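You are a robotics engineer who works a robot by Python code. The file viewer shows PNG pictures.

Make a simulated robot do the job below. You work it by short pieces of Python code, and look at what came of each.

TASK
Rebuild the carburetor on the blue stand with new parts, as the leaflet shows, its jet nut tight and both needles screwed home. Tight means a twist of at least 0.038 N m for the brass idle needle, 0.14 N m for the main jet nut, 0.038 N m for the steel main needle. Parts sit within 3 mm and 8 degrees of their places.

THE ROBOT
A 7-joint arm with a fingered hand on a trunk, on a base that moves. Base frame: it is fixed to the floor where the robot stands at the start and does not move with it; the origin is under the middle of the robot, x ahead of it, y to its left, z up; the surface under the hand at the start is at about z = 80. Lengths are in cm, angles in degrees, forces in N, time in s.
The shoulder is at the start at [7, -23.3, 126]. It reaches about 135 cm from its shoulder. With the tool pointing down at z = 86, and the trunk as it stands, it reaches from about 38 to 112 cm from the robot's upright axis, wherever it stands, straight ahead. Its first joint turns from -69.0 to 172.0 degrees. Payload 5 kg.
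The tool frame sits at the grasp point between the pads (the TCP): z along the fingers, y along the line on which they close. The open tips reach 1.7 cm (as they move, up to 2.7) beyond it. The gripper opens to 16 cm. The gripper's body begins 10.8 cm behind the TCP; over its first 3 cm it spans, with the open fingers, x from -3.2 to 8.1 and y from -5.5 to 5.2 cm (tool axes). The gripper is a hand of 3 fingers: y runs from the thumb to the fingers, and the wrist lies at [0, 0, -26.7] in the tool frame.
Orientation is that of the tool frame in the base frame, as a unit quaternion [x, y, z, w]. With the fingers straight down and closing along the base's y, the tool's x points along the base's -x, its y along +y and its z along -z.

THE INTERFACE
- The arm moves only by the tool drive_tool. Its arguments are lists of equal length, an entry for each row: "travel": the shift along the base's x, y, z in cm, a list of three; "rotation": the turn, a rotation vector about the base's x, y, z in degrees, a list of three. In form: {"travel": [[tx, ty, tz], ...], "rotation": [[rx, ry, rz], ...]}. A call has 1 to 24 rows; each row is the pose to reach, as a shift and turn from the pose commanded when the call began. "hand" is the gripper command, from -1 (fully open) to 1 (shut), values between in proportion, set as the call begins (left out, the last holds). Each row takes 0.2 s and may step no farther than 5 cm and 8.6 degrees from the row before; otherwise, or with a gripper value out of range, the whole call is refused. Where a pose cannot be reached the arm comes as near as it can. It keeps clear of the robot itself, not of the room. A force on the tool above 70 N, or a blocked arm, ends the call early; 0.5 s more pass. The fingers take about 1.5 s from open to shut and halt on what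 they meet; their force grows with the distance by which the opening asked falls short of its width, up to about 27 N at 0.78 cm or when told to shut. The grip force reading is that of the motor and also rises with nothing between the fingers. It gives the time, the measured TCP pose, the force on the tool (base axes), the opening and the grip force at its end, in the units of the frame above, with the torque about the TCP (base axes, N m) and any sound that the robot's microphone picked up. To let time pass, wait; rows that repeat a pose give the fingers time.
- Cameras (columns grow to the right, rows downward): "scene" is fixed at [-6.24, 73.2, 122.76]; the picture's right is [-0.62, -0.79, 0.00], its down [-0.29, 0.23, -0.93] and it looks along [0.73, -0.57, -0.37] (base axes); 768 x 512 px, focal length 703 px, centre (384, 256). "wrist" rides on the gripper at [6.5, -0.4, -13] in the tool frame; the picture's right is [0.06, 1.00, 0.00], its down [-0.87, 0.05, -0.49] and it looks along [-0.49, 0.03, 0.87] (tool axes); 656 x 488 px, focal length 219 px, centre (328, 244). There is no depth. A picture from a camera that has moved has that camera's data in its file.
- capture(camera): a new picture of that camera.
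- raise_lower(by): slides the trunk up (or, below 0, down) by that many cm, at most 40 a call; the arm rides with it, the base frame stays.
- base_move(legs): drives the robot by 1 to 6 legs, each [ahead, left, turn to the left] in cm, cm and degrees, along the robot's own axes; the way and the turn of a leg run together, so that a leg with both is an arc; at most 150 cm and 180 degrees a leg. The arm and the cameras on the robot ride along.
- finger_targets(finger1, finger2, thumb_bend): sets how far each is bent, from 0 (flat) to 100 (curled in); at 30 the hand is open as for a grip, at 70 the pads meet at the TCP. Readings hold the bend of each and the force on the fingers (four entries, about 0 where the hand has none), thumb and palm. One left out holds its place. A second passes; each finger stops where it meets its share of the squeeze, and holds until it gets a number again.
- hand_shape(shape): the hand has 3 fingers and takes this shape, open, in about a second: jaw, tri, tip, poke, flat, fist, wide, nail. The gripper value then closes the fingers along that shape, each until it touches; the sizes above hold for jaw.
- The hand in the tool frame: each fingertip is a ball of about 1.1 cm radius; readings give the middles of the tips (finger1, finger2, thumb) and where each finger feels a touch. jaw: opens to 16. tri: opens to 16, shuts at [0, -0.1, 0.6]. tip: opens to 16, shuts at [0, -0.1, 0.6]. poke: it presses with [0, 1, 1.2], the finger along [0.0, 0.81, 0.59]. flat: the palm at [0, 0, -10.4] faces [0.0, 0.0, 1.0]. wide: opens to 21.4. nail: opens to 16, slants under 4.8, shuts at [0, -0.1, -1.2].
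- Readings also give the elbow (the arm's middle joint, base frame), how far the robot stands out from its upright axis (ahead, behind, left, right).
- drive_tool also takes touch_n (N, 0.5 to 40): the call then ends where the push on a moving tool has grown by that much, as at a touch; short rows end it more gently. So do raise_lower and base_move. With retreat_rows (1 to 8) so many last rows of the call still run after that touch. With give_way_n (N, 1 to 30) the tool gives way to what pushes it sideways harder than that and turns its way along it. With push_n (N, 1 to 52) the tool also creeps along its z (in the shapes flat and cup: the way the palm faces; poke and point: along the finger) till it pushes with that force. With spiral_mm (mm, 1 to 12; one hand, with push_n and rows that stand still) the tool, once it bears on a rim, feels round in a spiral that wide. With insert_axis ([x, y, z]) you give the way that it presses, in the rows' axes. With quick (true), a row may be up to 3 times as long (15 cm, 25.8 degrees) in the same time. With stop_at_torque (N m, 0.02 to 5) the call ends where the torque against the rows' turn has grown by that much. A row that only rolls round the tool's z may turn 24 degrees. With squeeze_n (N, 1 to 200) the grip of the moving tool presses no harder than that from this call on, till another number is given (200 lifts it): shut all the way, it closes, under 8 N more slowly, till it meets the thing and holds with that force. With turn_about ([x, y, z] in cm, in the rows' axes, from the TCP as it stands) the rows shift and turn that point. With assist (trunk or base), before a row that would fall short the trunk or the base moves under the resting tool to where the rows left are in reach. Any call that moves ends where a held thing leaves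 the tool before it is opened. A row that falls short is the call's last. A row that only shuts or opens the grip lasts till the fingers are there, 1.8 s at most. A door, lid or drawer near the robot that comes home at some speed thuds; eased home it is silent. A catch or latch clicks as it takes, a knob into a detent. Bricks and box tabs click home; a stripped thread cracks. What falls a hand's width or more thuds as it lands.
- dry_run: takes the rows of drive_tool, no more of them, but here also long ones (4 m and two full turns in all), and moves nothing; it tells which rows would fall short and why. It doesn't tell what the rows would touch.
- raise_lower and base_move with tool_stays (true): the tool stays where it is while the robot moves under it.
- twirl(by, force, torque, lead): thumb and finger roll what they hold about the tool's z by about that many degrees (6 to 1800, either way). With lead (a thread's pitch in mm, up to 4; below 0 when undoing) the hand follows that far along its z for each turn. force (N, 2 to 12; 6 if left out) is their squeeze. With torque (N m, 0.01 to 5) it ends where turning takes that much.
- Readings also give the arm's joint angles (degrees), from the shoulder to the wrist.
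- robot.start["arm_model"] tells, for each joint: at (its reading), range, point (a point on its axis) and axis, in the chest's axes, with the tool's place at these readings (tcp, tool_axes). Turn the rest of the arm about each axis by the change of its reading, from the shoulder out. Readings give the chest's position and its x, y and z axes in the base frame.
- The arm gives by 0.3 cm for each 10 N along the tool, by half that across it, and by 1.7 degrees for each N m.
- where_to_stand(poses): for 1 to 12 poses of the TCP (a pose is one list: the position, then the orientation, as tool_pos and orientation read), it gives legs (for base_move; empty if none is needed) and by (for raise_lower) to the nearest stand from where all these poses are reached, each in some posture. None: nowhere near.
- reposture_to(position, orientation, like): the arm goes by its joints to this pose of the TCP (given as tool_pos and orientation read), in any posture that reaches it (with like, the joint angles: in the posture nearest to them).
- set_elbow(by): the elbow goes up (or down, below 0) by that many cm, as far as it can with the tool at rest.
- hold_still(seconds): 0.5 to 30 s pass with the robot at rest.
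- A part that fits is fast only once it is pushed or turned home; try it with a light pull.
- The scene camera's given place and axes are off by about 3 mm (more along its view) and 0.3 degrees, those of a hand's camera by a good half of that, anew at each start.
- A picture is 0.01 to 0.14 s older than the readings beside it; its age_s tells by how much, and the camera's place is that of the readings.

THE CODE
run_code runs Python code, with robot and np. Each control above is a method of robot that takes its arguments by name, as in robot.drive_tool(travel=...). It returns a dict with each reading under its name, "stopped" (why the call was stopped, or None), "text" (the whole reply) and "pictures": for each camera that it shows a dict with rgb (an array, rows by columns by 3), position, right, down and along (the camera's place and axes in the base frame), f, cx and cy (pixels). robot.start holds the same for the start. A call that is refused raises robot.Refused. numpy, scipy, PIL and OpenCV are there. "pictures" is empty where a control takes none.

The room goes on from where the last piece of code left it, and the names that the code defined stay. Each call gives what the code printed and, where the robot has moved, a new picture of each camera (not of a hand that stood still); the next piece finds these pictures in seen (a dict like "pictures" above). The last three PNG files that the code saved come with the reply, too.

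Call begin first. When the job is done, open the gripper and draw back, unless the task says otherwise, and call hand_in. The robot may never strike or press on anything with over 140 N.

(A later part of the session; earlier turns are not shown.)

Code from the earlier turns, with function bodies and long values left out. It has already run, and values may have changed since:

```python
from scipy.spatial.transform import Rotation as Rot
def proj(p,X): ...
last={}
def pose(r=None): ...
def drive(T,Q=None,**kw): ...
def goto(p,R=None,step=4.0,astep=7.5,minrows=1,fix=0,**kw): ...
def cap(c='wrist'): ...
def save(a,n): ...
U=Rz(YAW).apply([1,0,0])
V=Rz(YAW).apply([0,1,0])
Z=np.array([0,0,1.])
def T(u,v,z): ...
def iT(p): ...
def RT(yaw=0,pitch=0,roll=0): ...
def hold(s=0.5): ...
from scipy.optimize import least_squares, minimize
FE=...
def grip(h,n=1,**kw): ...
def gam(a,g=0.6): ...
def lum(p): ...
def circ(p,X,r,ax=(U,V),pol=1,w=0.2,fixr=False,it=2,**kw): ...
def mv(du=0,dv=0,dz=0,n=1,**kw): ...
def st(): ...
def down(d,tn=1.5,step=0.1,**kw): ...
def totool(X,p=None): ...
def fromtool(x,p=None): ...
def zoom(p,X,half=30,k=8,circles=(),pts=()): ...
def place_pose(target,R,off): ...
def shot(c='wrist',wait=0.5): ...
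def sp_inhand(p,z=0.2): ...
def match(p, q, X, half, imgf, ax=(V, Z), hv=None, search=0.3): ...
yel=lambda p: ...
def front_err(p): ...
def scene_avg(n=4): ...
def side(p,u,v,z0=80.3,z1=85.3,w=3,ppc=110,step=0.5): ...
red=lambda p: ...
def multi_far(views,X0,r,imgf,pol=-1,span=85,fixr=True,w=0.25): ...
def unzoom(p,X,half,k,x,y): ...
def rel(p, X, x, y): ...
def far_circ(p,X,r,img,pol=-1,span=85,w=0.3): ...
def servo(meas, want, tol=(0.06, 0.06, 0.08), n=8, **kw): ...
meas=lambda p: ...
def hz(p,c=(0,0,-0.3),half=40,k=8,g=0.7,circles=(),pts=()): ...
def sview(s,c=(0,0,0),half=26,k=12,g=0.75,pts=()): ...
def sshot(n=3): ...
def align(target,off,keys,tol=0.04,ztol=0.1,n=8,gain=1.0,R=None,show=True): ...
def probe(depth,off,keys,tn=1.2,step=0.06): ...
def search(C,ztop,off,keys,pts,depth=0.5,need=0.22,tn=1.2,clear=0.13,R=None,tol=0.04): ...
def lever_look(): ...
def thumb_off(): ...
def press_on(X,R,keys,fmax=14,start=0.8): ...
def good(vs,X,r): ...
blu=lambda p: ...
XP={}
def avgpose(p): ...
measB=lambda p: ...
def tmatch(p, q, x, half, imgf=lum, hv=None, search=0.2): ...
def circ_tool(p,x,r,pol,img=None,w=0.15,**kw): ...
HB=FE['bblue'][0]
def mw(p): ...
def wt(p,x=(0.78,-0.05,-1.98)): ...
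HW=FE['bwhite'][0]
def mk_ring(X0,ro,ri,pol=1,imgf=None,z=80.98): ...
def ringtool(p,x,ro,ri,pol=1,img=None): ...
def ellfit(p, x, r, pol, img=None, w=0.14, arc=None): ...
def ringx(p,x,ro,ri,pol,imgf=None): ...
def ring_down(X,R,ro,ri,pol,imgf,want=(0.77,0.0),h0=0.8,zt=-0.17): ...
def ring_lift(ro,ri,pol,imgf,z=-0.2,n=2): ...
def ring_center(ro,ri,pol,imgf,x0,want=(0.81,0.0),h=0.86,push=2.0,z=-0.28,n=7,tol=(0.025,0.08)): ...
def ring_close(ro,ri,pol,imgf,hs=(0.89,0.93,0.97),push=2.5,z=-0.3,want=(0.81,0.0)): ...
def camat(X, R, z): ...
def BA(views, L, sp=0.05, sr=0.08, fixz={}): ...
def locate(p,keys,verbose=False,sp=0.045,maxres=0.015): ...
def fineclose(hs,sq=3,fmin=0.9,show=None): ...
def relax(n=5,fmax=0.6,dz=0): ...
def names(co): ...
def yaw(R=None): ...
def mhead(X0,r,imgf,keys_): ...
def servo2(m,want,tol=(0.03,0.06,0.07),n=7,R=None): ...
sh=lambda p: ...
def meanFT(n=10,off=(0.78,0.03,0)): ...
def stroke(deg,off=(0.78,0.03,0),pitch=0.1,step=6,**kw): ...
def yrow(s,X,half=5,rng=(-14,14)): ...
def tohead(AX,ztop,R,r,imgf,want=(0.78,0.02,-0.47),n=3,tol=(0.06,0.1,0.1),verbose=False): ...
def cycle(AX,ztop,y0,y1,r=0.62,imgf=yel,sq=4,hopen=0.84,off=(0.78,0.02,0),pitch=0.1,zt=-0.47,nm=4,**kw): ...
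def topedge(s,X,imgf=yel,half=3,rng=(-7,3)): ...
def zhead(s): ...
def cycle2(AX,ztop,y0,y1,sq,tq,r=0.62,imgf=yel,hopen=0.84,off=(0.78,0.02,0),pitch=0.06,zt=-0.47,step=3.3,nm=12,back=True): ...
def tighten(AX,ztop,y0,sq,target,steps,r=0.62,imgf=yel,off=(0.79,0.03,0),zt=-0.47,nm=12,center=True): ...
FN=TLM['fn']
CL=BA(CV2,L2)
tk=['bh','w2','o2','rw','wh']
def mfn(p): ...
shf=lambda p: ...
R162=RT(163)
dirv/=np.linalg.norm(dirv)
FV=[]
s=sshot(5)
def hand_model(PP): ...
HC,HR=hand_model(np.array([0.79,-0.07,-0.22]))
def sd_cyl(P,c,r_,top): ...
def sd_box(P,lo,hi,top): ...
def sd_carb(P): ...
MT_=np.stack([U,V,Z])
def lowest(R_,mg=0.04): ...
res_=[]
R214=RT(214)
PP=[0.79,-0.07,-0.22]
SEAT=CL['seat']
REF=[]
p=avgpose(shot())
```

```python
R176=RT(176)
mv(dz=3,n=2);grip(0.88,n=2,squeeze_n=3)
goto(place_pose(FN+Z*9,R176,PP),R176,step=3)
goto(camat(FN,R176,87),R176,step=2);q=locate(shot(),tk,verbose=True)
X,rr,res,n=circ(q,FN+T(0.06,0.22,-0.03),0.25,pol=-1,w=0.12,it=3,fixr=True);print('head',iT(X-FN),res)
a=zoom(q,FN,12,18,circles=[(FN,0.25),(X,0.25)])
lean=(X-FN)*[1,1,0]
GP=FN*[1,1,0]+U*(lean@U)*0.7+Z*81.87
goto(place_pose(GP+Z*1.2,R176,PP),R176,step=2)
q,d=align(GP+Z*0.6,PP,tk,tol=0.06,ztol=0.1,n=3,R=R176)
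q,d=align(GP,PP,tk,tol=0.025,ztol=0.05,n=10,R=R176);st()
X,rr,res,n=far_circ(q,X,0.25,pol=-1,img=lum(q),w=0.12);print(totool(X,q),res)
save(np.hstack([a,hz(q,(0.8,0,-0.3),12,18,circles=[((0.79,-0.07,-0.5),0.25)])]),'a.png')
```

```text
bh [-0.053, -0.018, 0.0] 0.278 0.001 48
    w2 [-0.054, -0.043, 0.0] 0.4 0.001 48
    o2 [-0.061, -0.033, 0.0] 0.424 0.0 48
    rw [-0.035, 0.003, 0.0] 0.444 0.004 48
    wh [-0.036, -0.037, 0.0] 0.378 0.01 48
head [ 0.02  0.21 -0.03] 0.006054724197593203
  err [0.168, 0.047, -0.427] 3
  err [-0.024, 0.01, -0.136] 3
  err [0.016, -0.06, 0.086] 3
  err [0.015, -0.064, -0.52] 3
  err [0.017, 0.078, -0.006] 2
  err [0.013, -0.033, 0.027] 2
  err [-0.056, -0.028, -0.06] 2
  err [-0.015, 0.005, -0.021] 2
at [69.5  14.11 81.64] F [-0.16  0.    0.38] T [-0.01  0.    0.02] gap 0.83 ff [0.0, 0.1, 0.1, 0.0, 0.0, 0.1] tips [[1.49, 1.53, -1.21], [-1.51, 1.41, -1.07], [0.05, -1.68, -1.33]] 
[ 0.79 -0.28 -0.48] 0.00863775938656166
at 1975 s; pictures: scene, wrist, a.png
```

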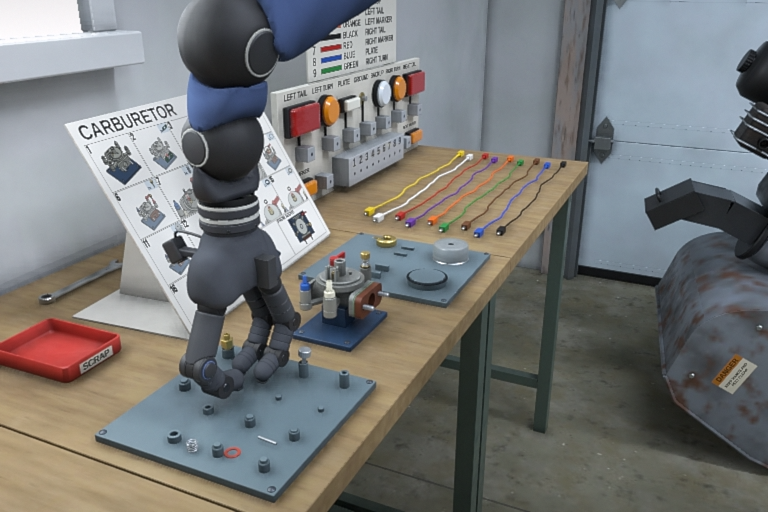

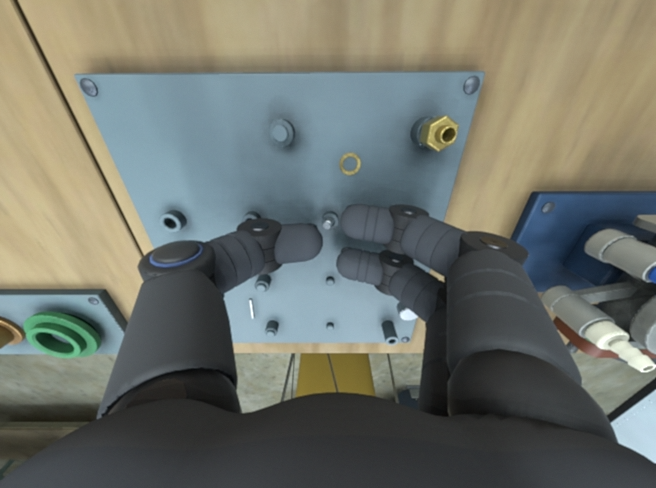

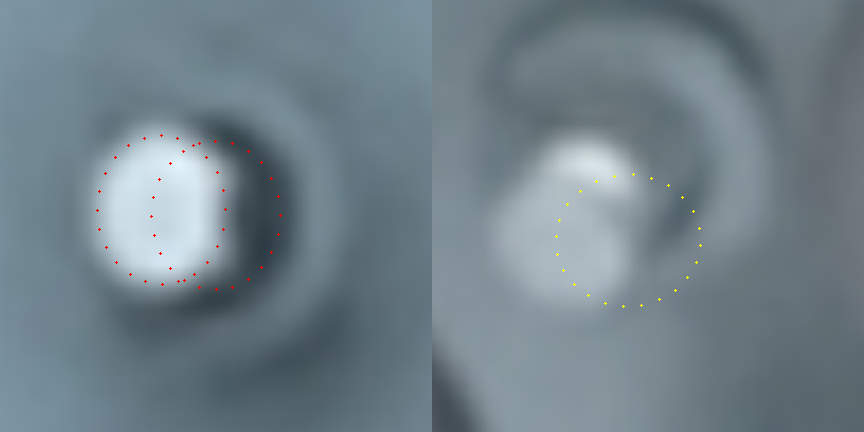

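```python
q,d=align(GP,[0.76,-0.07,-0.22],tk,tol=0.02,ztol=0.05,n=10,R=R176);st()
shf=lambda p:hz(p,(0.8,0,-0.3),16,10,circles=[((0.79,-0.07,-0.5),0.25)])
ims=fineclose([0.95,0.96,0.97,1.0],sq=3,fmin=0.7,show=shf)
def touchavg(n=10):
    A=[]
    for i in range(n):
        r=hold(0.5)
        if 'touch' in r and r['touch'][0] and r['touch'][2]: A.append([r['touch'][0],r['touch'][2]])
    if not A: print('no touch');return None
    A=np.mean(A,0);print('touch',A.round(3).tolist(),'mid',A.mean(0).round(3).tolist(),'dist',np.linalg.norm(A[0]-A[1]).round(3),last['finger forces']);return A
touchavg();ims.append(shf(shot()))
save(np.hstack(ims),'a.png')
```

```text
err [0.012, 0.004, -0.025] 2
at [69.5  14.11 81.64] F [-0.2  -0.15 -0.03] T [-0.01 -0.03 -0.01] gap 0.83 ff [0.1, 0.0, 0.0, 0.0, 0.0, 0.0] tips [[1.49, 1.53, -1.21], [-1.51, 1.41, -1.07], [0.05, -1.68, -1.33]] 
0.95 at [69.5  14.11 81.64] F [ 0.18  0.14 -0.07] T [-0.01  0.03 -0.01] gap 0.42 ff [0.0, 0.0, 0.0, 0.1, 0.0, 0.0] tips [[1.51, 1.3, -1.2], [-1.51, 1.3, -1.18], [-0.08, -1.36, -1.37]] 
0.96 at [69.5  14.11 81.64] F [-0.04  0.52  0.31] T [ 0.02  0.07 -0.02] gap 0.42 ff [0.0, 0.0, 0.1, 0.0, 0.1, 0.0] tips [[1.51, 1.3, -1.2], [-1.51, 1.3, -1.18], [-0.08, -1.36, -1.37]] 
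0.97 at [69.52 14.13 81.66] F [0.93 0.75 0.49] T [0.03 0.01 0.04] gap 0.04 ff [1.6, 0.0, 0.1, 0.0, 2.1, 0.0] tips [[1.42, 0.88, -1.2], [-1.52, 0.73, -1.31], [-0.02, -1.08, -1.4]] {'touch': [[0.91, 0.2, -0.23], None, [0.7, -0.23, -0.12]]}
touch [[0.89, 0.196, -0.235], [0.703, -0.224, -0.195]] mid [0.796, -0.014, -0.215] dist 0.461 [1.7, 0.1, 0.0, 0.0, 2.1, 0.0]
at 1985 s; pictures: scene, wrist, a.png
```

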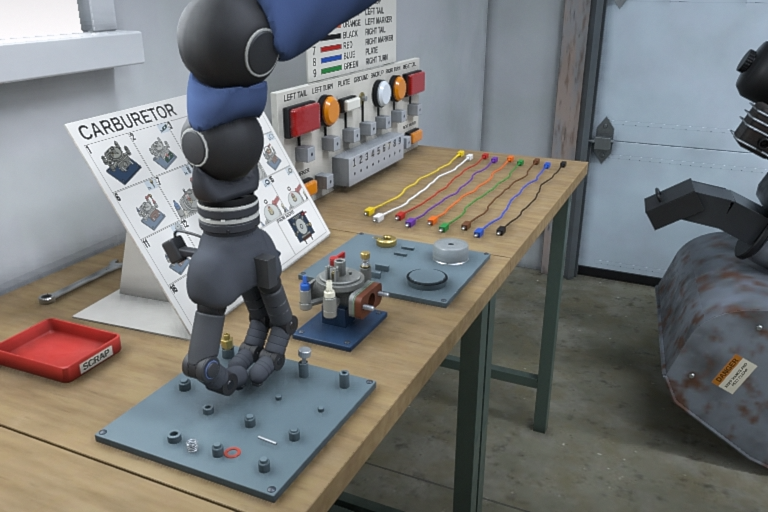

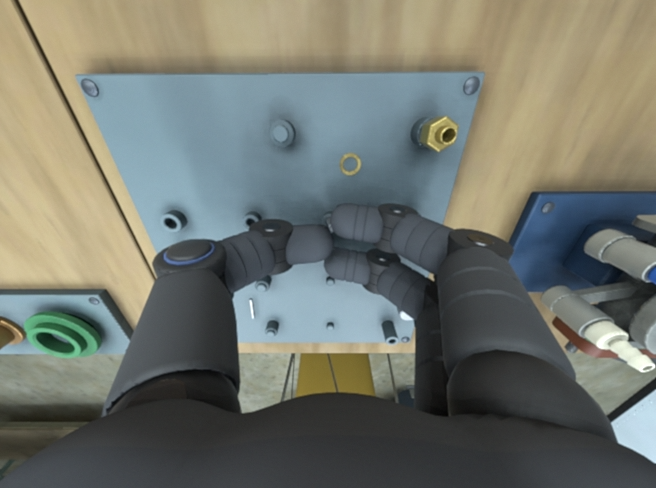

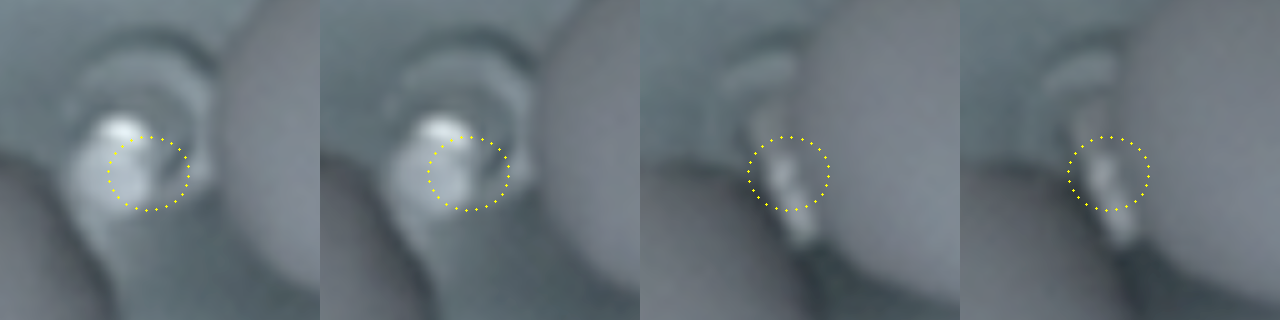

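```python
F,tz,se=meanFT(6);print(F)
p=shot();a=hz(p,(0.8,0,-0.3),14,18,g=0.6,circles=[((0.79,-0.07,-0.5),0.25)])
grip(0.9,n=3);q=locate(shot(),tk);st()
b=hz(q,(0.8,0,-0.3),14,18,g=0.6,circles=[((0.79,-0.07,-0.5),0.25),(totool(FN*[1,1,0]+Z*81.4,q),0.33),(totool(FN*[1,1,0]+Z*81.4,q),0.55)])
save(np.hstack([a,b]),'a.png')
```

```text
[0.9  0.98 0.83]
at [69.5  14.07 81.62] F [ 0.31 -0.23  0.04] T [0.03 0.01 0.01] gap 0.8 ff [0.0, 0.0, 0.0, 0.0, 0.0, 0.0] tips [[1.51, 1.43, -1.17], [-1.47, 1.47, -1.2], [-0.02, -1.63, -1.35]]
at 1991 s; pictures: scene, wrist, a.png
```

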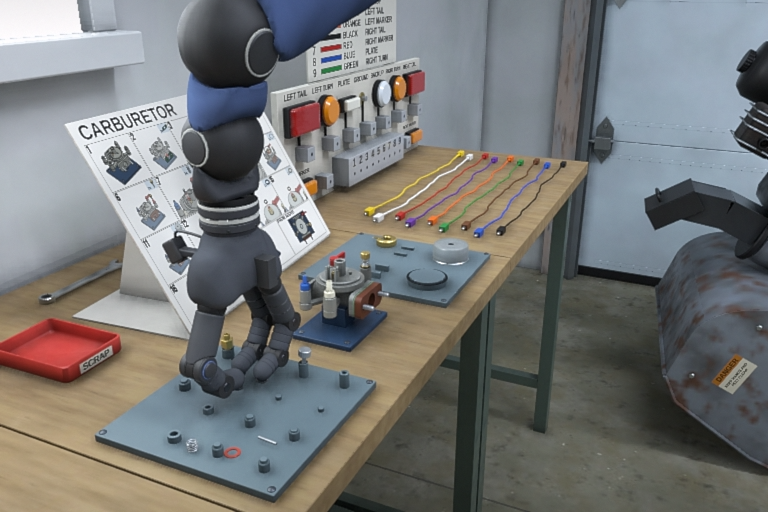

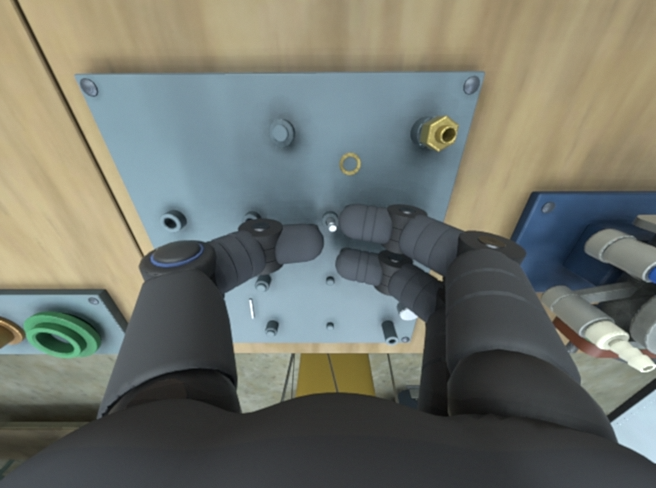

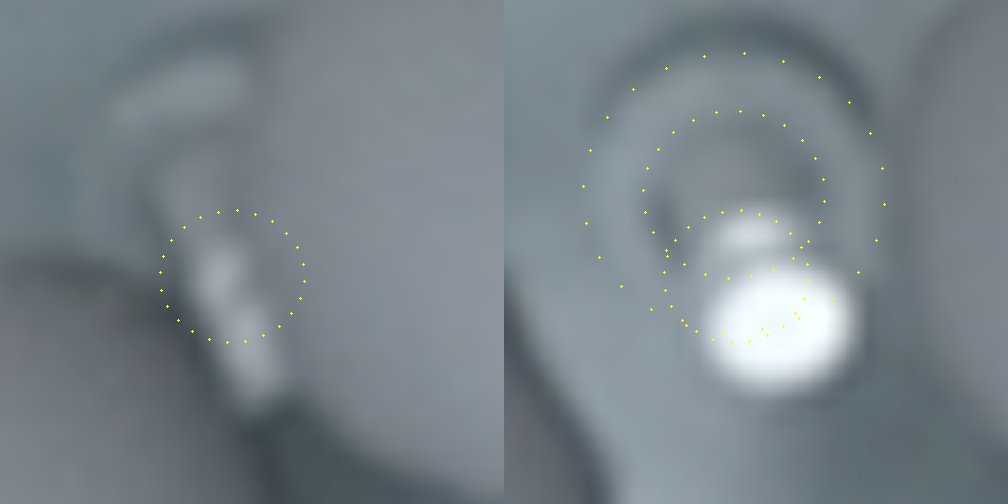

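```python
R190=RT(190)
mv(dz=5,n=6)
def fn_lean(R_,n=2):
    out=[]
    for i in range(n):
        goto(camat(FN+T(0.1*i,0,0),R_,87-0.5*i),R_,step=2);q=locate(shot(),tk)
        out.append(q)
    return out
FV=fn_lean(R190)
HS=[]
for q in FV:
    X,rr,res,n=circ(q,FN+T(-0.19,-0.137,-0.03),0.25,pol=-1,w=0.12,it=3,fixr=True);HS.append(X);print('head',iT(X-FN).round(3),res,q['nlm'])
s=sshot(5)
save(np.hstack([zoom(q,FN,12,18,circles=[(FN-Z*0.78,0.33),(X,0.25)]) for q,X in zip(FV,HS)]+[gam(zoom(s,FN-Z*0.5,12,18,circles=[(HS[0],0.25)]),0.9)]),'a.png')
```

```text
head [-0.14 -0.15 -0.03] 0.01131264501980674 5
head [-0.11 -0.11 -0.03] 0.017255449005331037 5
at 1996 s; pictures: scene, wrist, a.png
```

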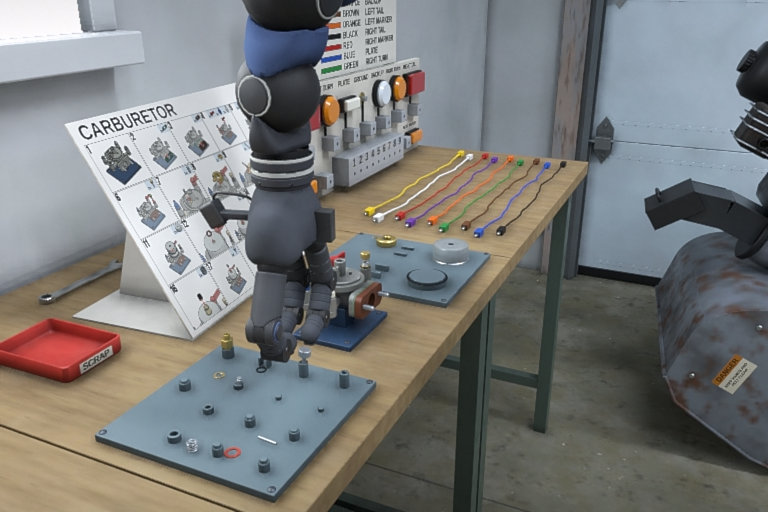

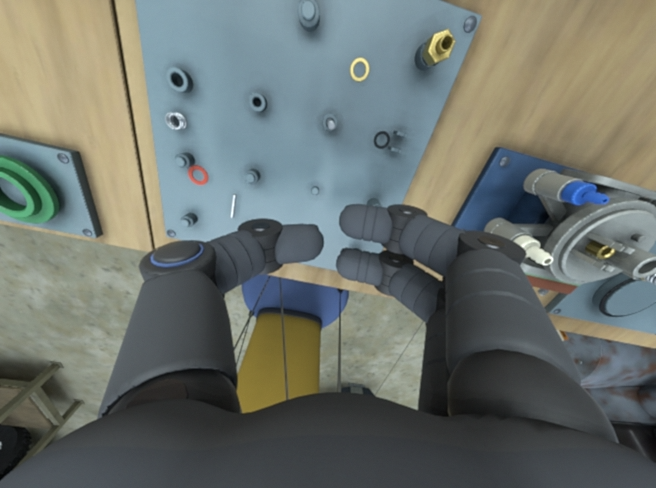

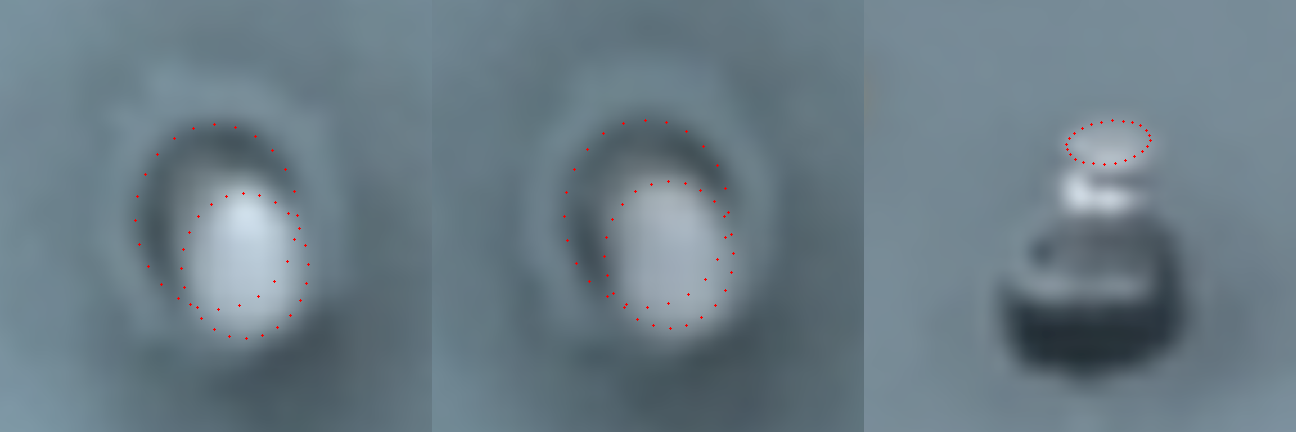

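```python
HD=FN+T(-0.14,-0.15,-0.02)
ld=(HD-FN)*[1,1,0];ld/=np.linalg.norm(ld)
Rt=Rot.from_rotvec(np.cross(Z,ld)*np.radians(10));axn=Rt.apply(Z);RN=Rt*R190
HP=[0.795,-0.04,-0.52]
goto(place_pose(HD+Z*3.5,RN,HP),RN,step=1.5)
goto(place_pose(HD+axn*1.2,RN,HP),RN,step=1)
q,d=align(HD+axn*0.7,HP,tk,tol=0.06,ztol=0.1,n=3,R=RN)
def headtool(q,x=HP):
    M=q['tool'][1].as_matrix();X,rr,res,n=circ(q,fromtool(x,q),0.25,(M[:,0],M[:,1]),pol=-1,w=0.12,it=3,fixr=True,arc=[(80,280)],n=72);return totool(X,q).round(3),round(res,3)
q,d=align(HD,HP,tk,tol=0.025,ztol=0.04,n=12,R=RN);st();print(totool(HD,q).round(3),headtool(q))
save(hz(q,(0.8,0,-0.3),12,18,circles=[(HP,0.25)]),'a.png')
```

```text
err [0.045, -0.036, -0.434] 3
  err [-0.001, 0.034, -0.048] 3
  err [0.083, 0.121, -0.741] 3
  err [-0.041, 0.01, -0.011] 3
  err [0.056, -0.047, 0.027] 3
  err [-0.041, 0.041, -0.045] 3
  err [-0.001, -0.022, 0.008] 3
at [69.44 13.86 81.57] F [-0.3  -0.05  0.15] T [0.01 0.02 0.  ] gap 0.81 ff [0.0, 0.0, 0.0, 0.0, 0.0, 0.0] tips [[1.51, 1.43, -1.17], [-1.47, 1.47, -1.2], [-0.02, -1.63, -1.35]] 
[ 0.79 -0.02 -0.53] (array([ 0.8 , -0.03, -0.52]), np.float64(0.006))
at 2006 s; pictures: scene, wrist, a.png
```

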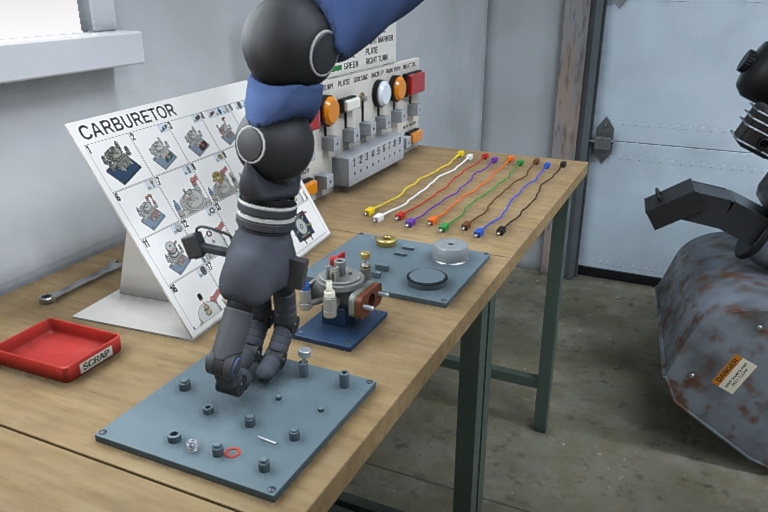

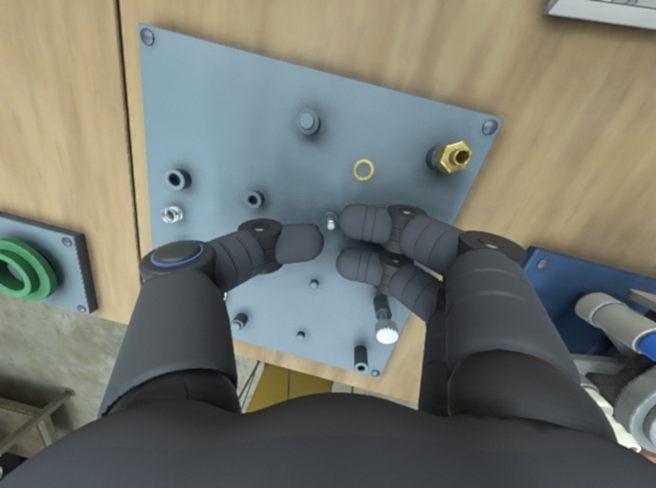

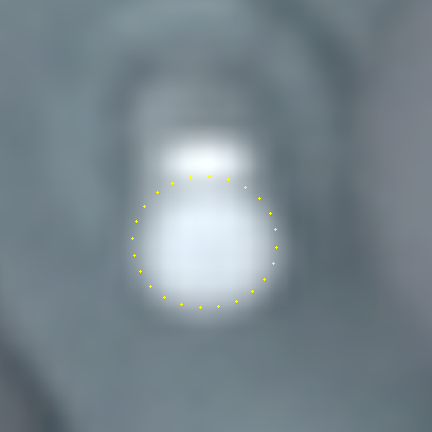

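```python
shf=lambda p:hz(p,(0.8,0,-0.3),16,10,circles=[(HP,0.25)])
ims=fineclose([0.96,0.97,1.0],sq=2,fmin=0.7,show=shf)
touchavg();print(meanFT(4)[0]);ims.append(shf(shot()))
save(np.hstack(ims),'a.png')
```

```text
0.96 at [69.44 13.86 81.57] F [0.14 0.43 0.42] T [ 0.01 -0.    0.02] gap 0.49 ff [0.0, 0.0, 0.0, 0.0, 0.0, 0.1] tips [[1.5, 1.2, -1.21], [-1.44, 1.32, -1.26], [-0.03, -1.44, -1.31]] 
0.97 at [69.44 13.86 81.57] F [-0.24 -0.32  0.07] T [ 0.04  0.02 -0.02] gap 0.0 ff [1.6, 0.1, 0.0, 0.0, 1.4, 0.0] tips [[1.48, 0.87, -1.04], [-1.5, 0.83, -1.17], [-0.02, -1.2, -1.31]] {'touch': [[0.89, 0.2, -0.2], None, [0.75, -0.23, -0.16]]}
touch [[0.915, 0.196, -0.193], [0.725, -0.301, -0.21]] mid [0.82, -0.053, -0.202] dist 0.532 [1.7, 0.0, 0.0, 0.0, 1.3, 0.0]
[ 0.18 -0.24  0.06]
at 2016 s; pictures: scene, wrist, a.png
```

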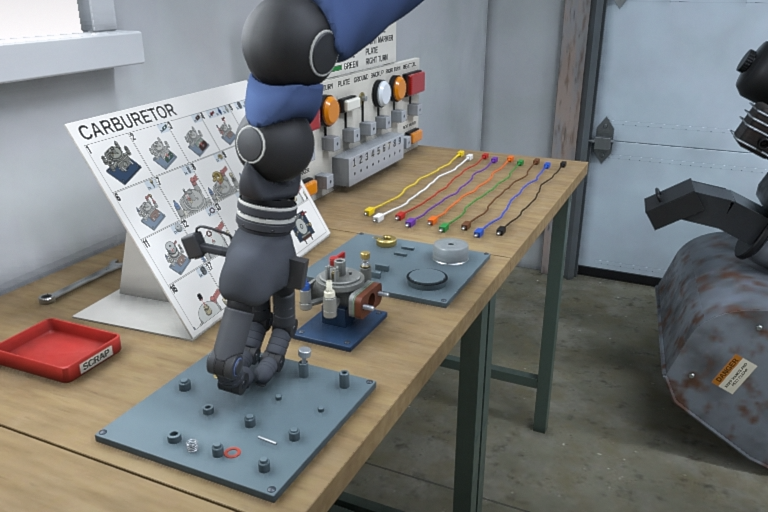

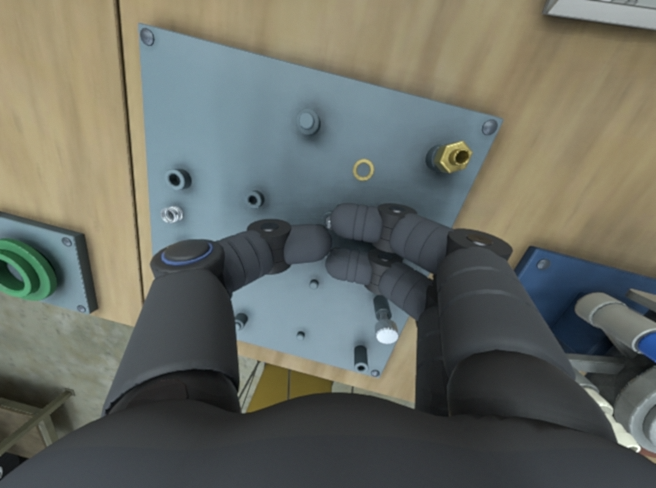

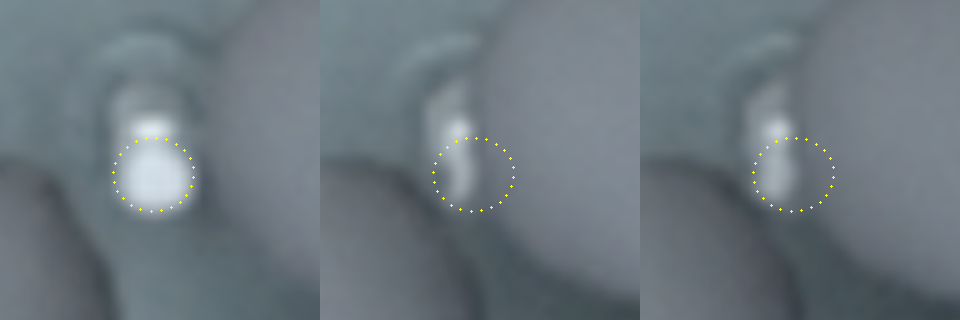

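```python
r=drive([Z*0.1*(i+1)-ld*0.015*min(i+1,3) for i in range(4)]);print(r['stopped']);touchavg(6);ims=[shf(shot())]
if last['finger forces'][0]>0.8:
    r=drive([Z*0.1*(i+1) for i in range(4)]);print(r['stopped']);touchavg(10);ims.append(shf(shot()))
save(np.hstack(ims),'a.png')
```

```text
None
touch [[0.892, 0.208, -0.22], [0.727, -0.288, -0.187]] mid [0.809, -0.04, -0.203] dist 0.524 [1.4, 0.0, 0.0, 0.0, 1.5, 0.1]
None
touch [[0.907, 0.218, -0.199], [0.693, -0.32, -0.205]] mid [0.8, -0.051, -0.202] dist 0.579 [1.4, 0.0, 0.0, 0.0, 1.3, 0.0]
at 2027 s; pictures: scene, wrist, a.png
```

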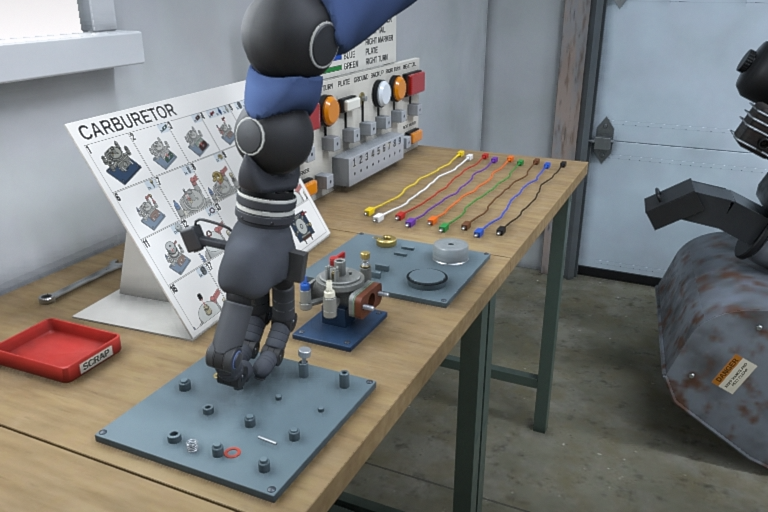

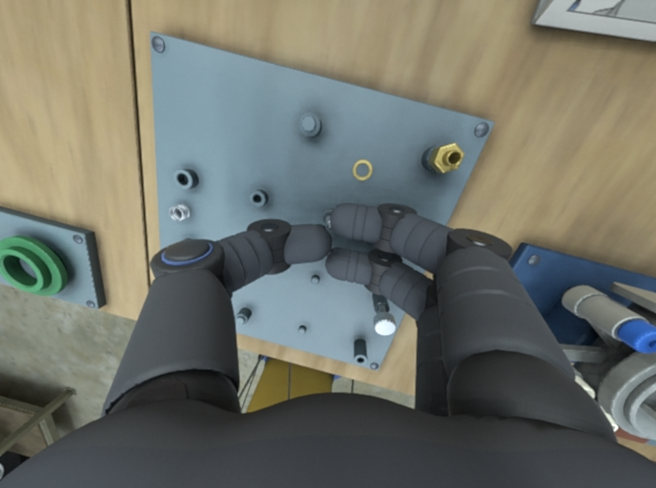

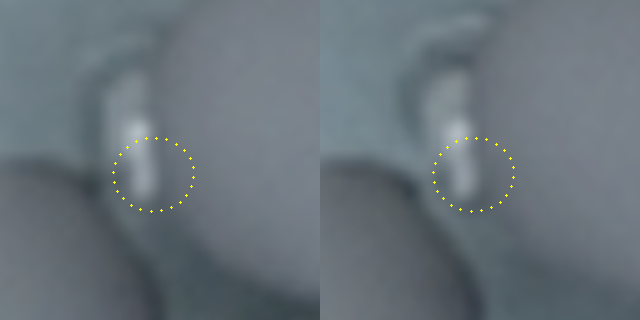

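```python
PP=[0.80,-0.05,-0.2]
mv(dz=1.3,n=4);st()
IV=[]
for y_ in (214,235,255):
    R_=RT(y_);r=goto(place_pose(T(68,18,84),R_,PP),R_,step=0.6,astep=2);hold(0.5)
    s=sshot(8);q=locate(shot(),tk+['s1']);IV.append((s,q));st();print(q['nlm'])
    if last['finger forces'][0]<0.6: break
ims2=[]
for s,q in IV:
    pts=[fromtool([0.80,-0.05,z_],q) for z_ in (-0.52,0.1,0.78)]
    ims2.append(gam(zoom(s,pts[1],12,22,pts=pts),0.9))
save(np.hstack(ims2),'b.png');save(np.hstack([shf(q) for s,q in IV]),'a.png')
```

```text
at [69.5  13.89 83.66] F [-0.36 -0.49  0.4 ] T [0.01 0.02 0.02] gap 0.0 ff [1.4, 0.1, 0.0, 0.0, 1.4, 0.0] tips [[1.48, 0.87, -1.04], [-1.5, 0.83, -1.17], [-0.02, -1.2, -1.31]] {'touch': [[0.89, 0.15, -0.17], None, [0.71, -0.34, -0.23]]}
at [67.31 17.54 83.74] F [ 0.28 -0.01 -0.11] T [-0.01  0.    0.  ] gap 0.0 ff [1.4, 0.1, 0.0, 0.1, 1.4, 0.0] tips [[1.48, 0.87, -1.04], [-1.5, 0.83, -1.17], [-0.02, -1.2, -1.31]] {'touch': [[0.88, 0.14, -0.26], None, [0.68, -0.31, -0.22]]}
4
at [67.67 17.24 83.74] F [ 0.14 -0.12  0.02] T [ 0.03 -0.01  0.03] gap 0.0 ff [1.4, 0.0, 0.0, 0.0, 1.4, 0.0] tips [[1.48, 0.87, -1.04], [-1.5, 0.83, -1.17], [-0.02, -1.2, -1.31]] {'touch': [[0.83, 0.19, -0.18], None, [0.67, -0.24, -0.2]]}
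5
at [67.66 17.22 83.88] F [ 0.19 -0.04 -0.03] T [-0.02  0.    0.  ] gap 0.0 ff [1.4, 0.0, 0.0, 0.0, 1.3, 0.0] tips [[1.48, 0.87, -1.04], [-1.5, 0.83, -1.17], [-0.02, -1.2, -1.31]] {'touch': [[0.91, 0.15, -0.3], None, [0.67, -0.32, -0.26]]}
4
at 2041 s; pictures: scene, wrist, b.png, a.png
```

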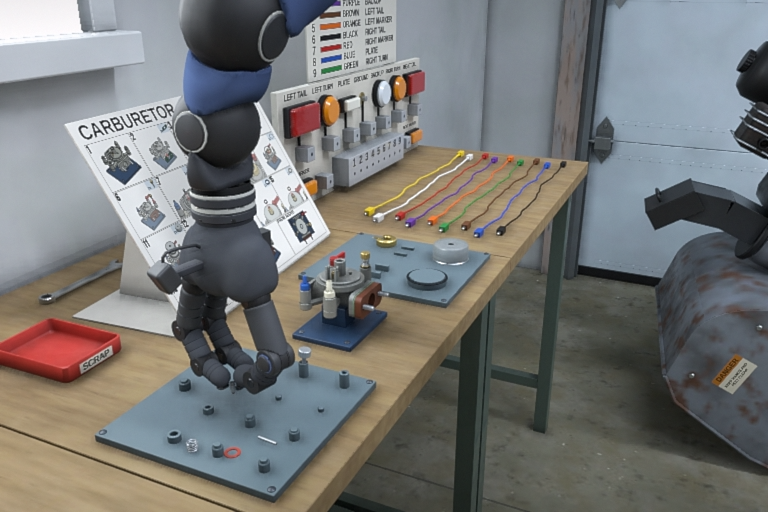

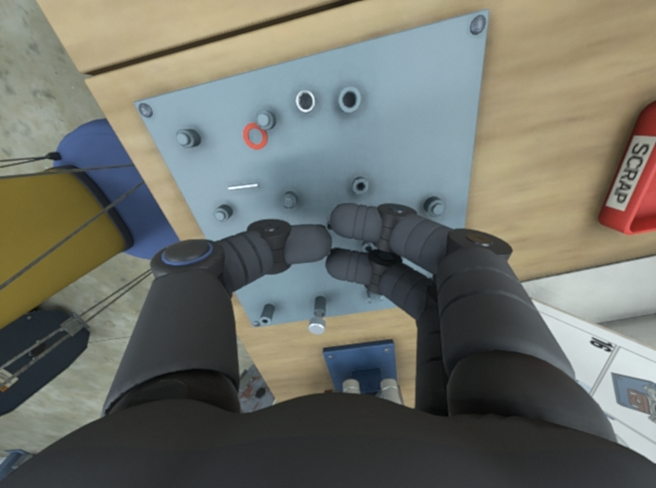

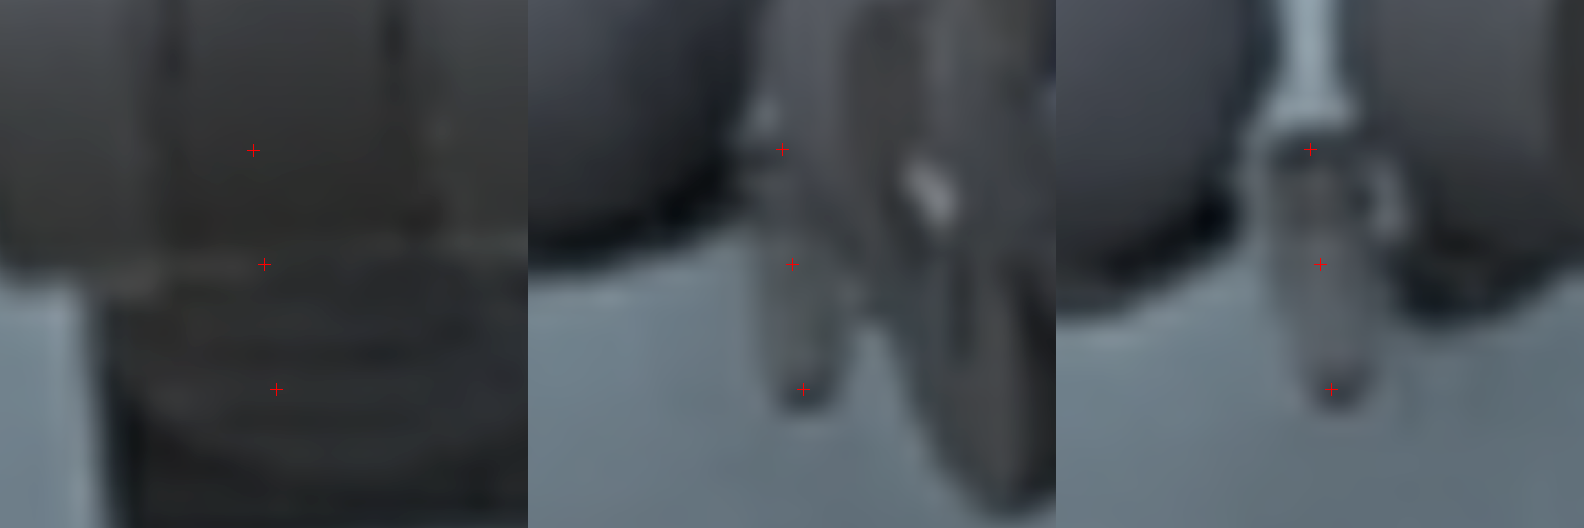

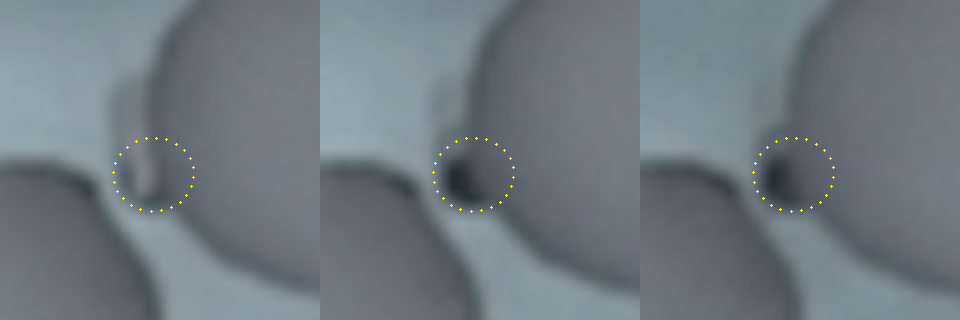

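```python
def avgshot(n=4):
    p=shot();imgs=[p['rgb'].astype(float)]+[cap()['rgb'].astype(float) for _ in range(n-1)];p['rgb']=np.mean(imgs,0).round().astype(np.uint8);return p
def stretch(a,lo=2,hi=98):
    l_,h_=np.percentile(a,[lo,hi]);return np.clip((a.astype(float)-l_)/(h_-l_)*255,0,255).astype(np.uint8)
q=IV[0][1];cs=[((0.80,-0.05,-0.52),0.25),((0.80,-0.05,0.55),0.25)]
p=avgshot(6)
save(np.hstack([stretch(hz(q,(0.8,0,0),12,20,g=1)),hz(q,(0.8,0,0),12,20,circles=cs),stretch(hz(p,(0.8,0,0),12,20,g=1)),hz(p,(0.8,0,0),12,20,circles=cs)]),'a.png')
A_=touchavg(20)
```

```text
touch [[0.888, 0.202, -0.196], [0.714, -0.291, -0.202]] mid [0.801, -0.045, -0.199] dist 0.523 [1.4, 0.1, 0.0, 0.0, 1.4, 0.0]
at 2052 s; pictures: scene, wrist, a.png
```

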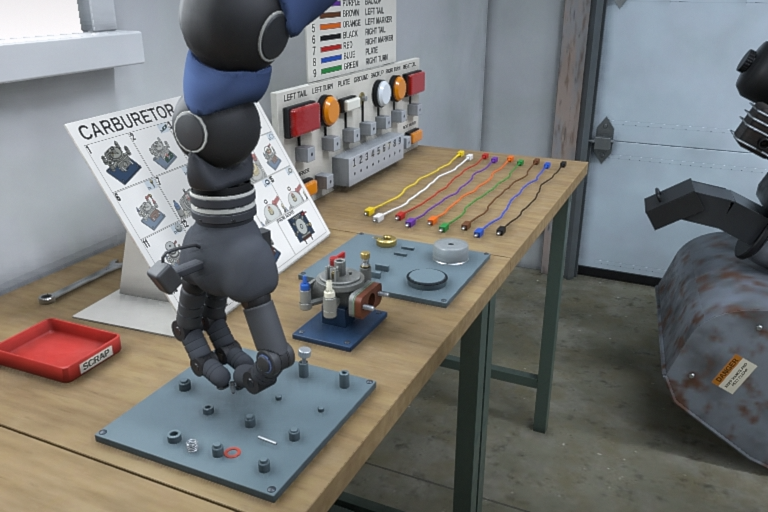

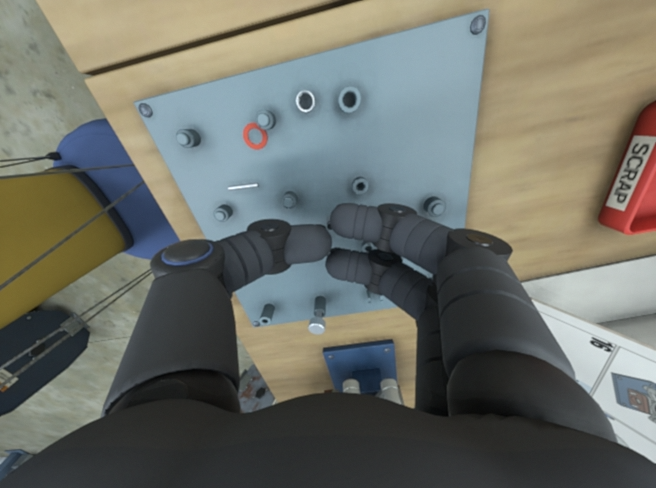

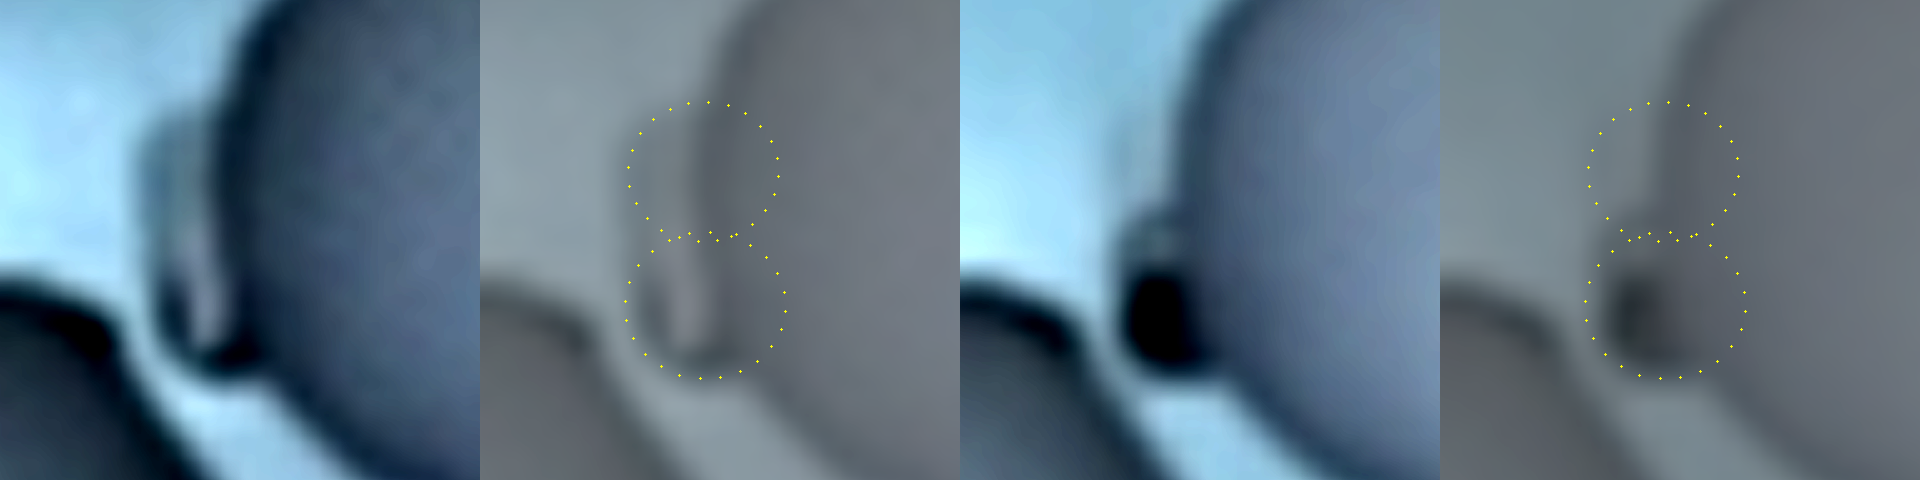

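```python
RF=dict(REF[-1])
a_=circ(RF,SEAT,0.29,pol=1,w=0.12,it=3,arc=[(95,365)],n=72);b_=circ(RF,SEAT,0.5,pol=-1,w=0.12,it=3,arc=[(95,365)],n=72);print(iT(a_[0]-SEAT).round(3),a_[1:],iT(b_[0]-SEAT).round(3),b_[1:])
dd=SEAT-(a_[0]*0.6+b_[0]*0.4);RF['position']=RF['position']+dd;RF['tool']=(RF['tool'][0]+dd,RF['tool'][1])
PATCH=[(HB+Z*0.7,0.8,blu),(HW+Z*1.0,0.75,lum),(T(70.45,-2.6,86.4),0.7,lum),(T(68.9,-1.7,87.3),0.7,lum)]
def locate_ref(p,ref=None,patches=None,verbose=False):
    ref=RF if ref is None else ref;patches=PATCH if patches is None else patches
    ob=[]
    for X,half,imgf in patches:
        d_,c_=match(p,ref,X,half,imgf,(U,V),search=0.24)
        if verbose: print('    ',d_.round(3),round(c_,3))
        if c_>0.9: ob.append((X,proj(p,X+d_[0]*U+d_[1]*V)))
    prior=(pose()[0]-p['tool'][0])/2
    def f(d):
        q=dict(p);q['position']=p['position']+d
        return np.r_[np.ravel([(proj(q,X)-uv)/0.15 for X,uv in ob]),(d-prior)/0.06]
    sol=least_squares(f,np.zeros(3),loss='soft_l1');d=sol.x
    q=dict(p);q['position']=p['position']+d;q['tool']=(p['tool'][0]+d,p['tool'][1]);q['nlm']=len(ob);q['res']=np.abs(f(d)[:-3]).max()*0.15 if ob else 9
    return q
NP=[0.805,-0.065,-0.2]
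r=goto(place_pose(T(68,18,85),R214,NP),R214,step=0.6,astep=2)
mv(dz=6.5,n=12);st()
r=goto(place_pose(SEAT*[1,1,0]+Z*91.5,R214,NP),R214,step=0.8);st()
r=goto(place_pose(SEAT*[1,1,0]+Z*90.0,R214,NP),R214,step=0.2,touch_n=1.5)
q=locate_ref(avgshot(3),verbose=True);print(iT(fromtool(NP,q)-SEAT).round(3),q['res']);touchavg(6)
s=sshot(6)
save(np.hstack([hz(q,(0.8,0,0.5),16,16,circles=[(totool(SEAT,q),0.29),(totool(SEAT,q),0.5),((0.8,-0.05,-0.52),0.25)]),gam(zoom(s,SEAT+Z*0.8,16,16,pts=[SEAT,fromtool([0.81,-0.085,0.8],q)]),0.7)]),'a.png')
```

```text
[ 0. -0.  0.] (np.float64(0.2941188047913175), np.float64(0.005641212467280415), 54) [-0.   -0.01  0.  ] (np.float64(0.48870287176664595), np.float64(0.0010608384834844276), 54)
at [67.45 17.54 91.23] F [-0.05 -0.31  0.  ] T [-0.03 -0.01 -0.03] gap 0.0 ff [1.5, 0.0, 0.0, 0.0, 1.4, 0.0] tips [[1.48, 0.87, -1.04], [-1.5, 0.83, -1.17], [-0.02, -1.2, -1.31]] {'touch': [[0.87, 0.21, -0.19], None, [0.73, -0.3, -0.2]]}
at [66.88 -3.96 91.3 ] F [-0.26  0.58 -0.7 ] T [-0.   -0.02 -0.02] gap 0.0 ff [1.5, 0.0, 0.1, 0.0, 1.3, 0.0] tips [[1.48, 0.87, -1.04], [-1.5, 0.83, -1.17], [-0.02, -1.2, -1.31]] {'touch': [[0.92, 0.2, -0.18], None, [0.78, -0.3, -0.25]]}
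     [ 0.08 -0.09] 0.994
     [ 0.05 -0.08] 0.985
     [ 0.07 -0.1 ] 0.996
     [ 0.05 -0.09] 0.984
[-0.01 -0.03  1.54] 0.1496124821870808
touch [[0.885, 0.197, -0.18], [0.705, -0.323, -0.213]] mid [0.795, -0.063, -0.197] dist 0.551 [1.5, 0.1, 0.0, 0.0, 1.3, 0.1]
at 2071 s; pictures: scene, wrist, a.png
```

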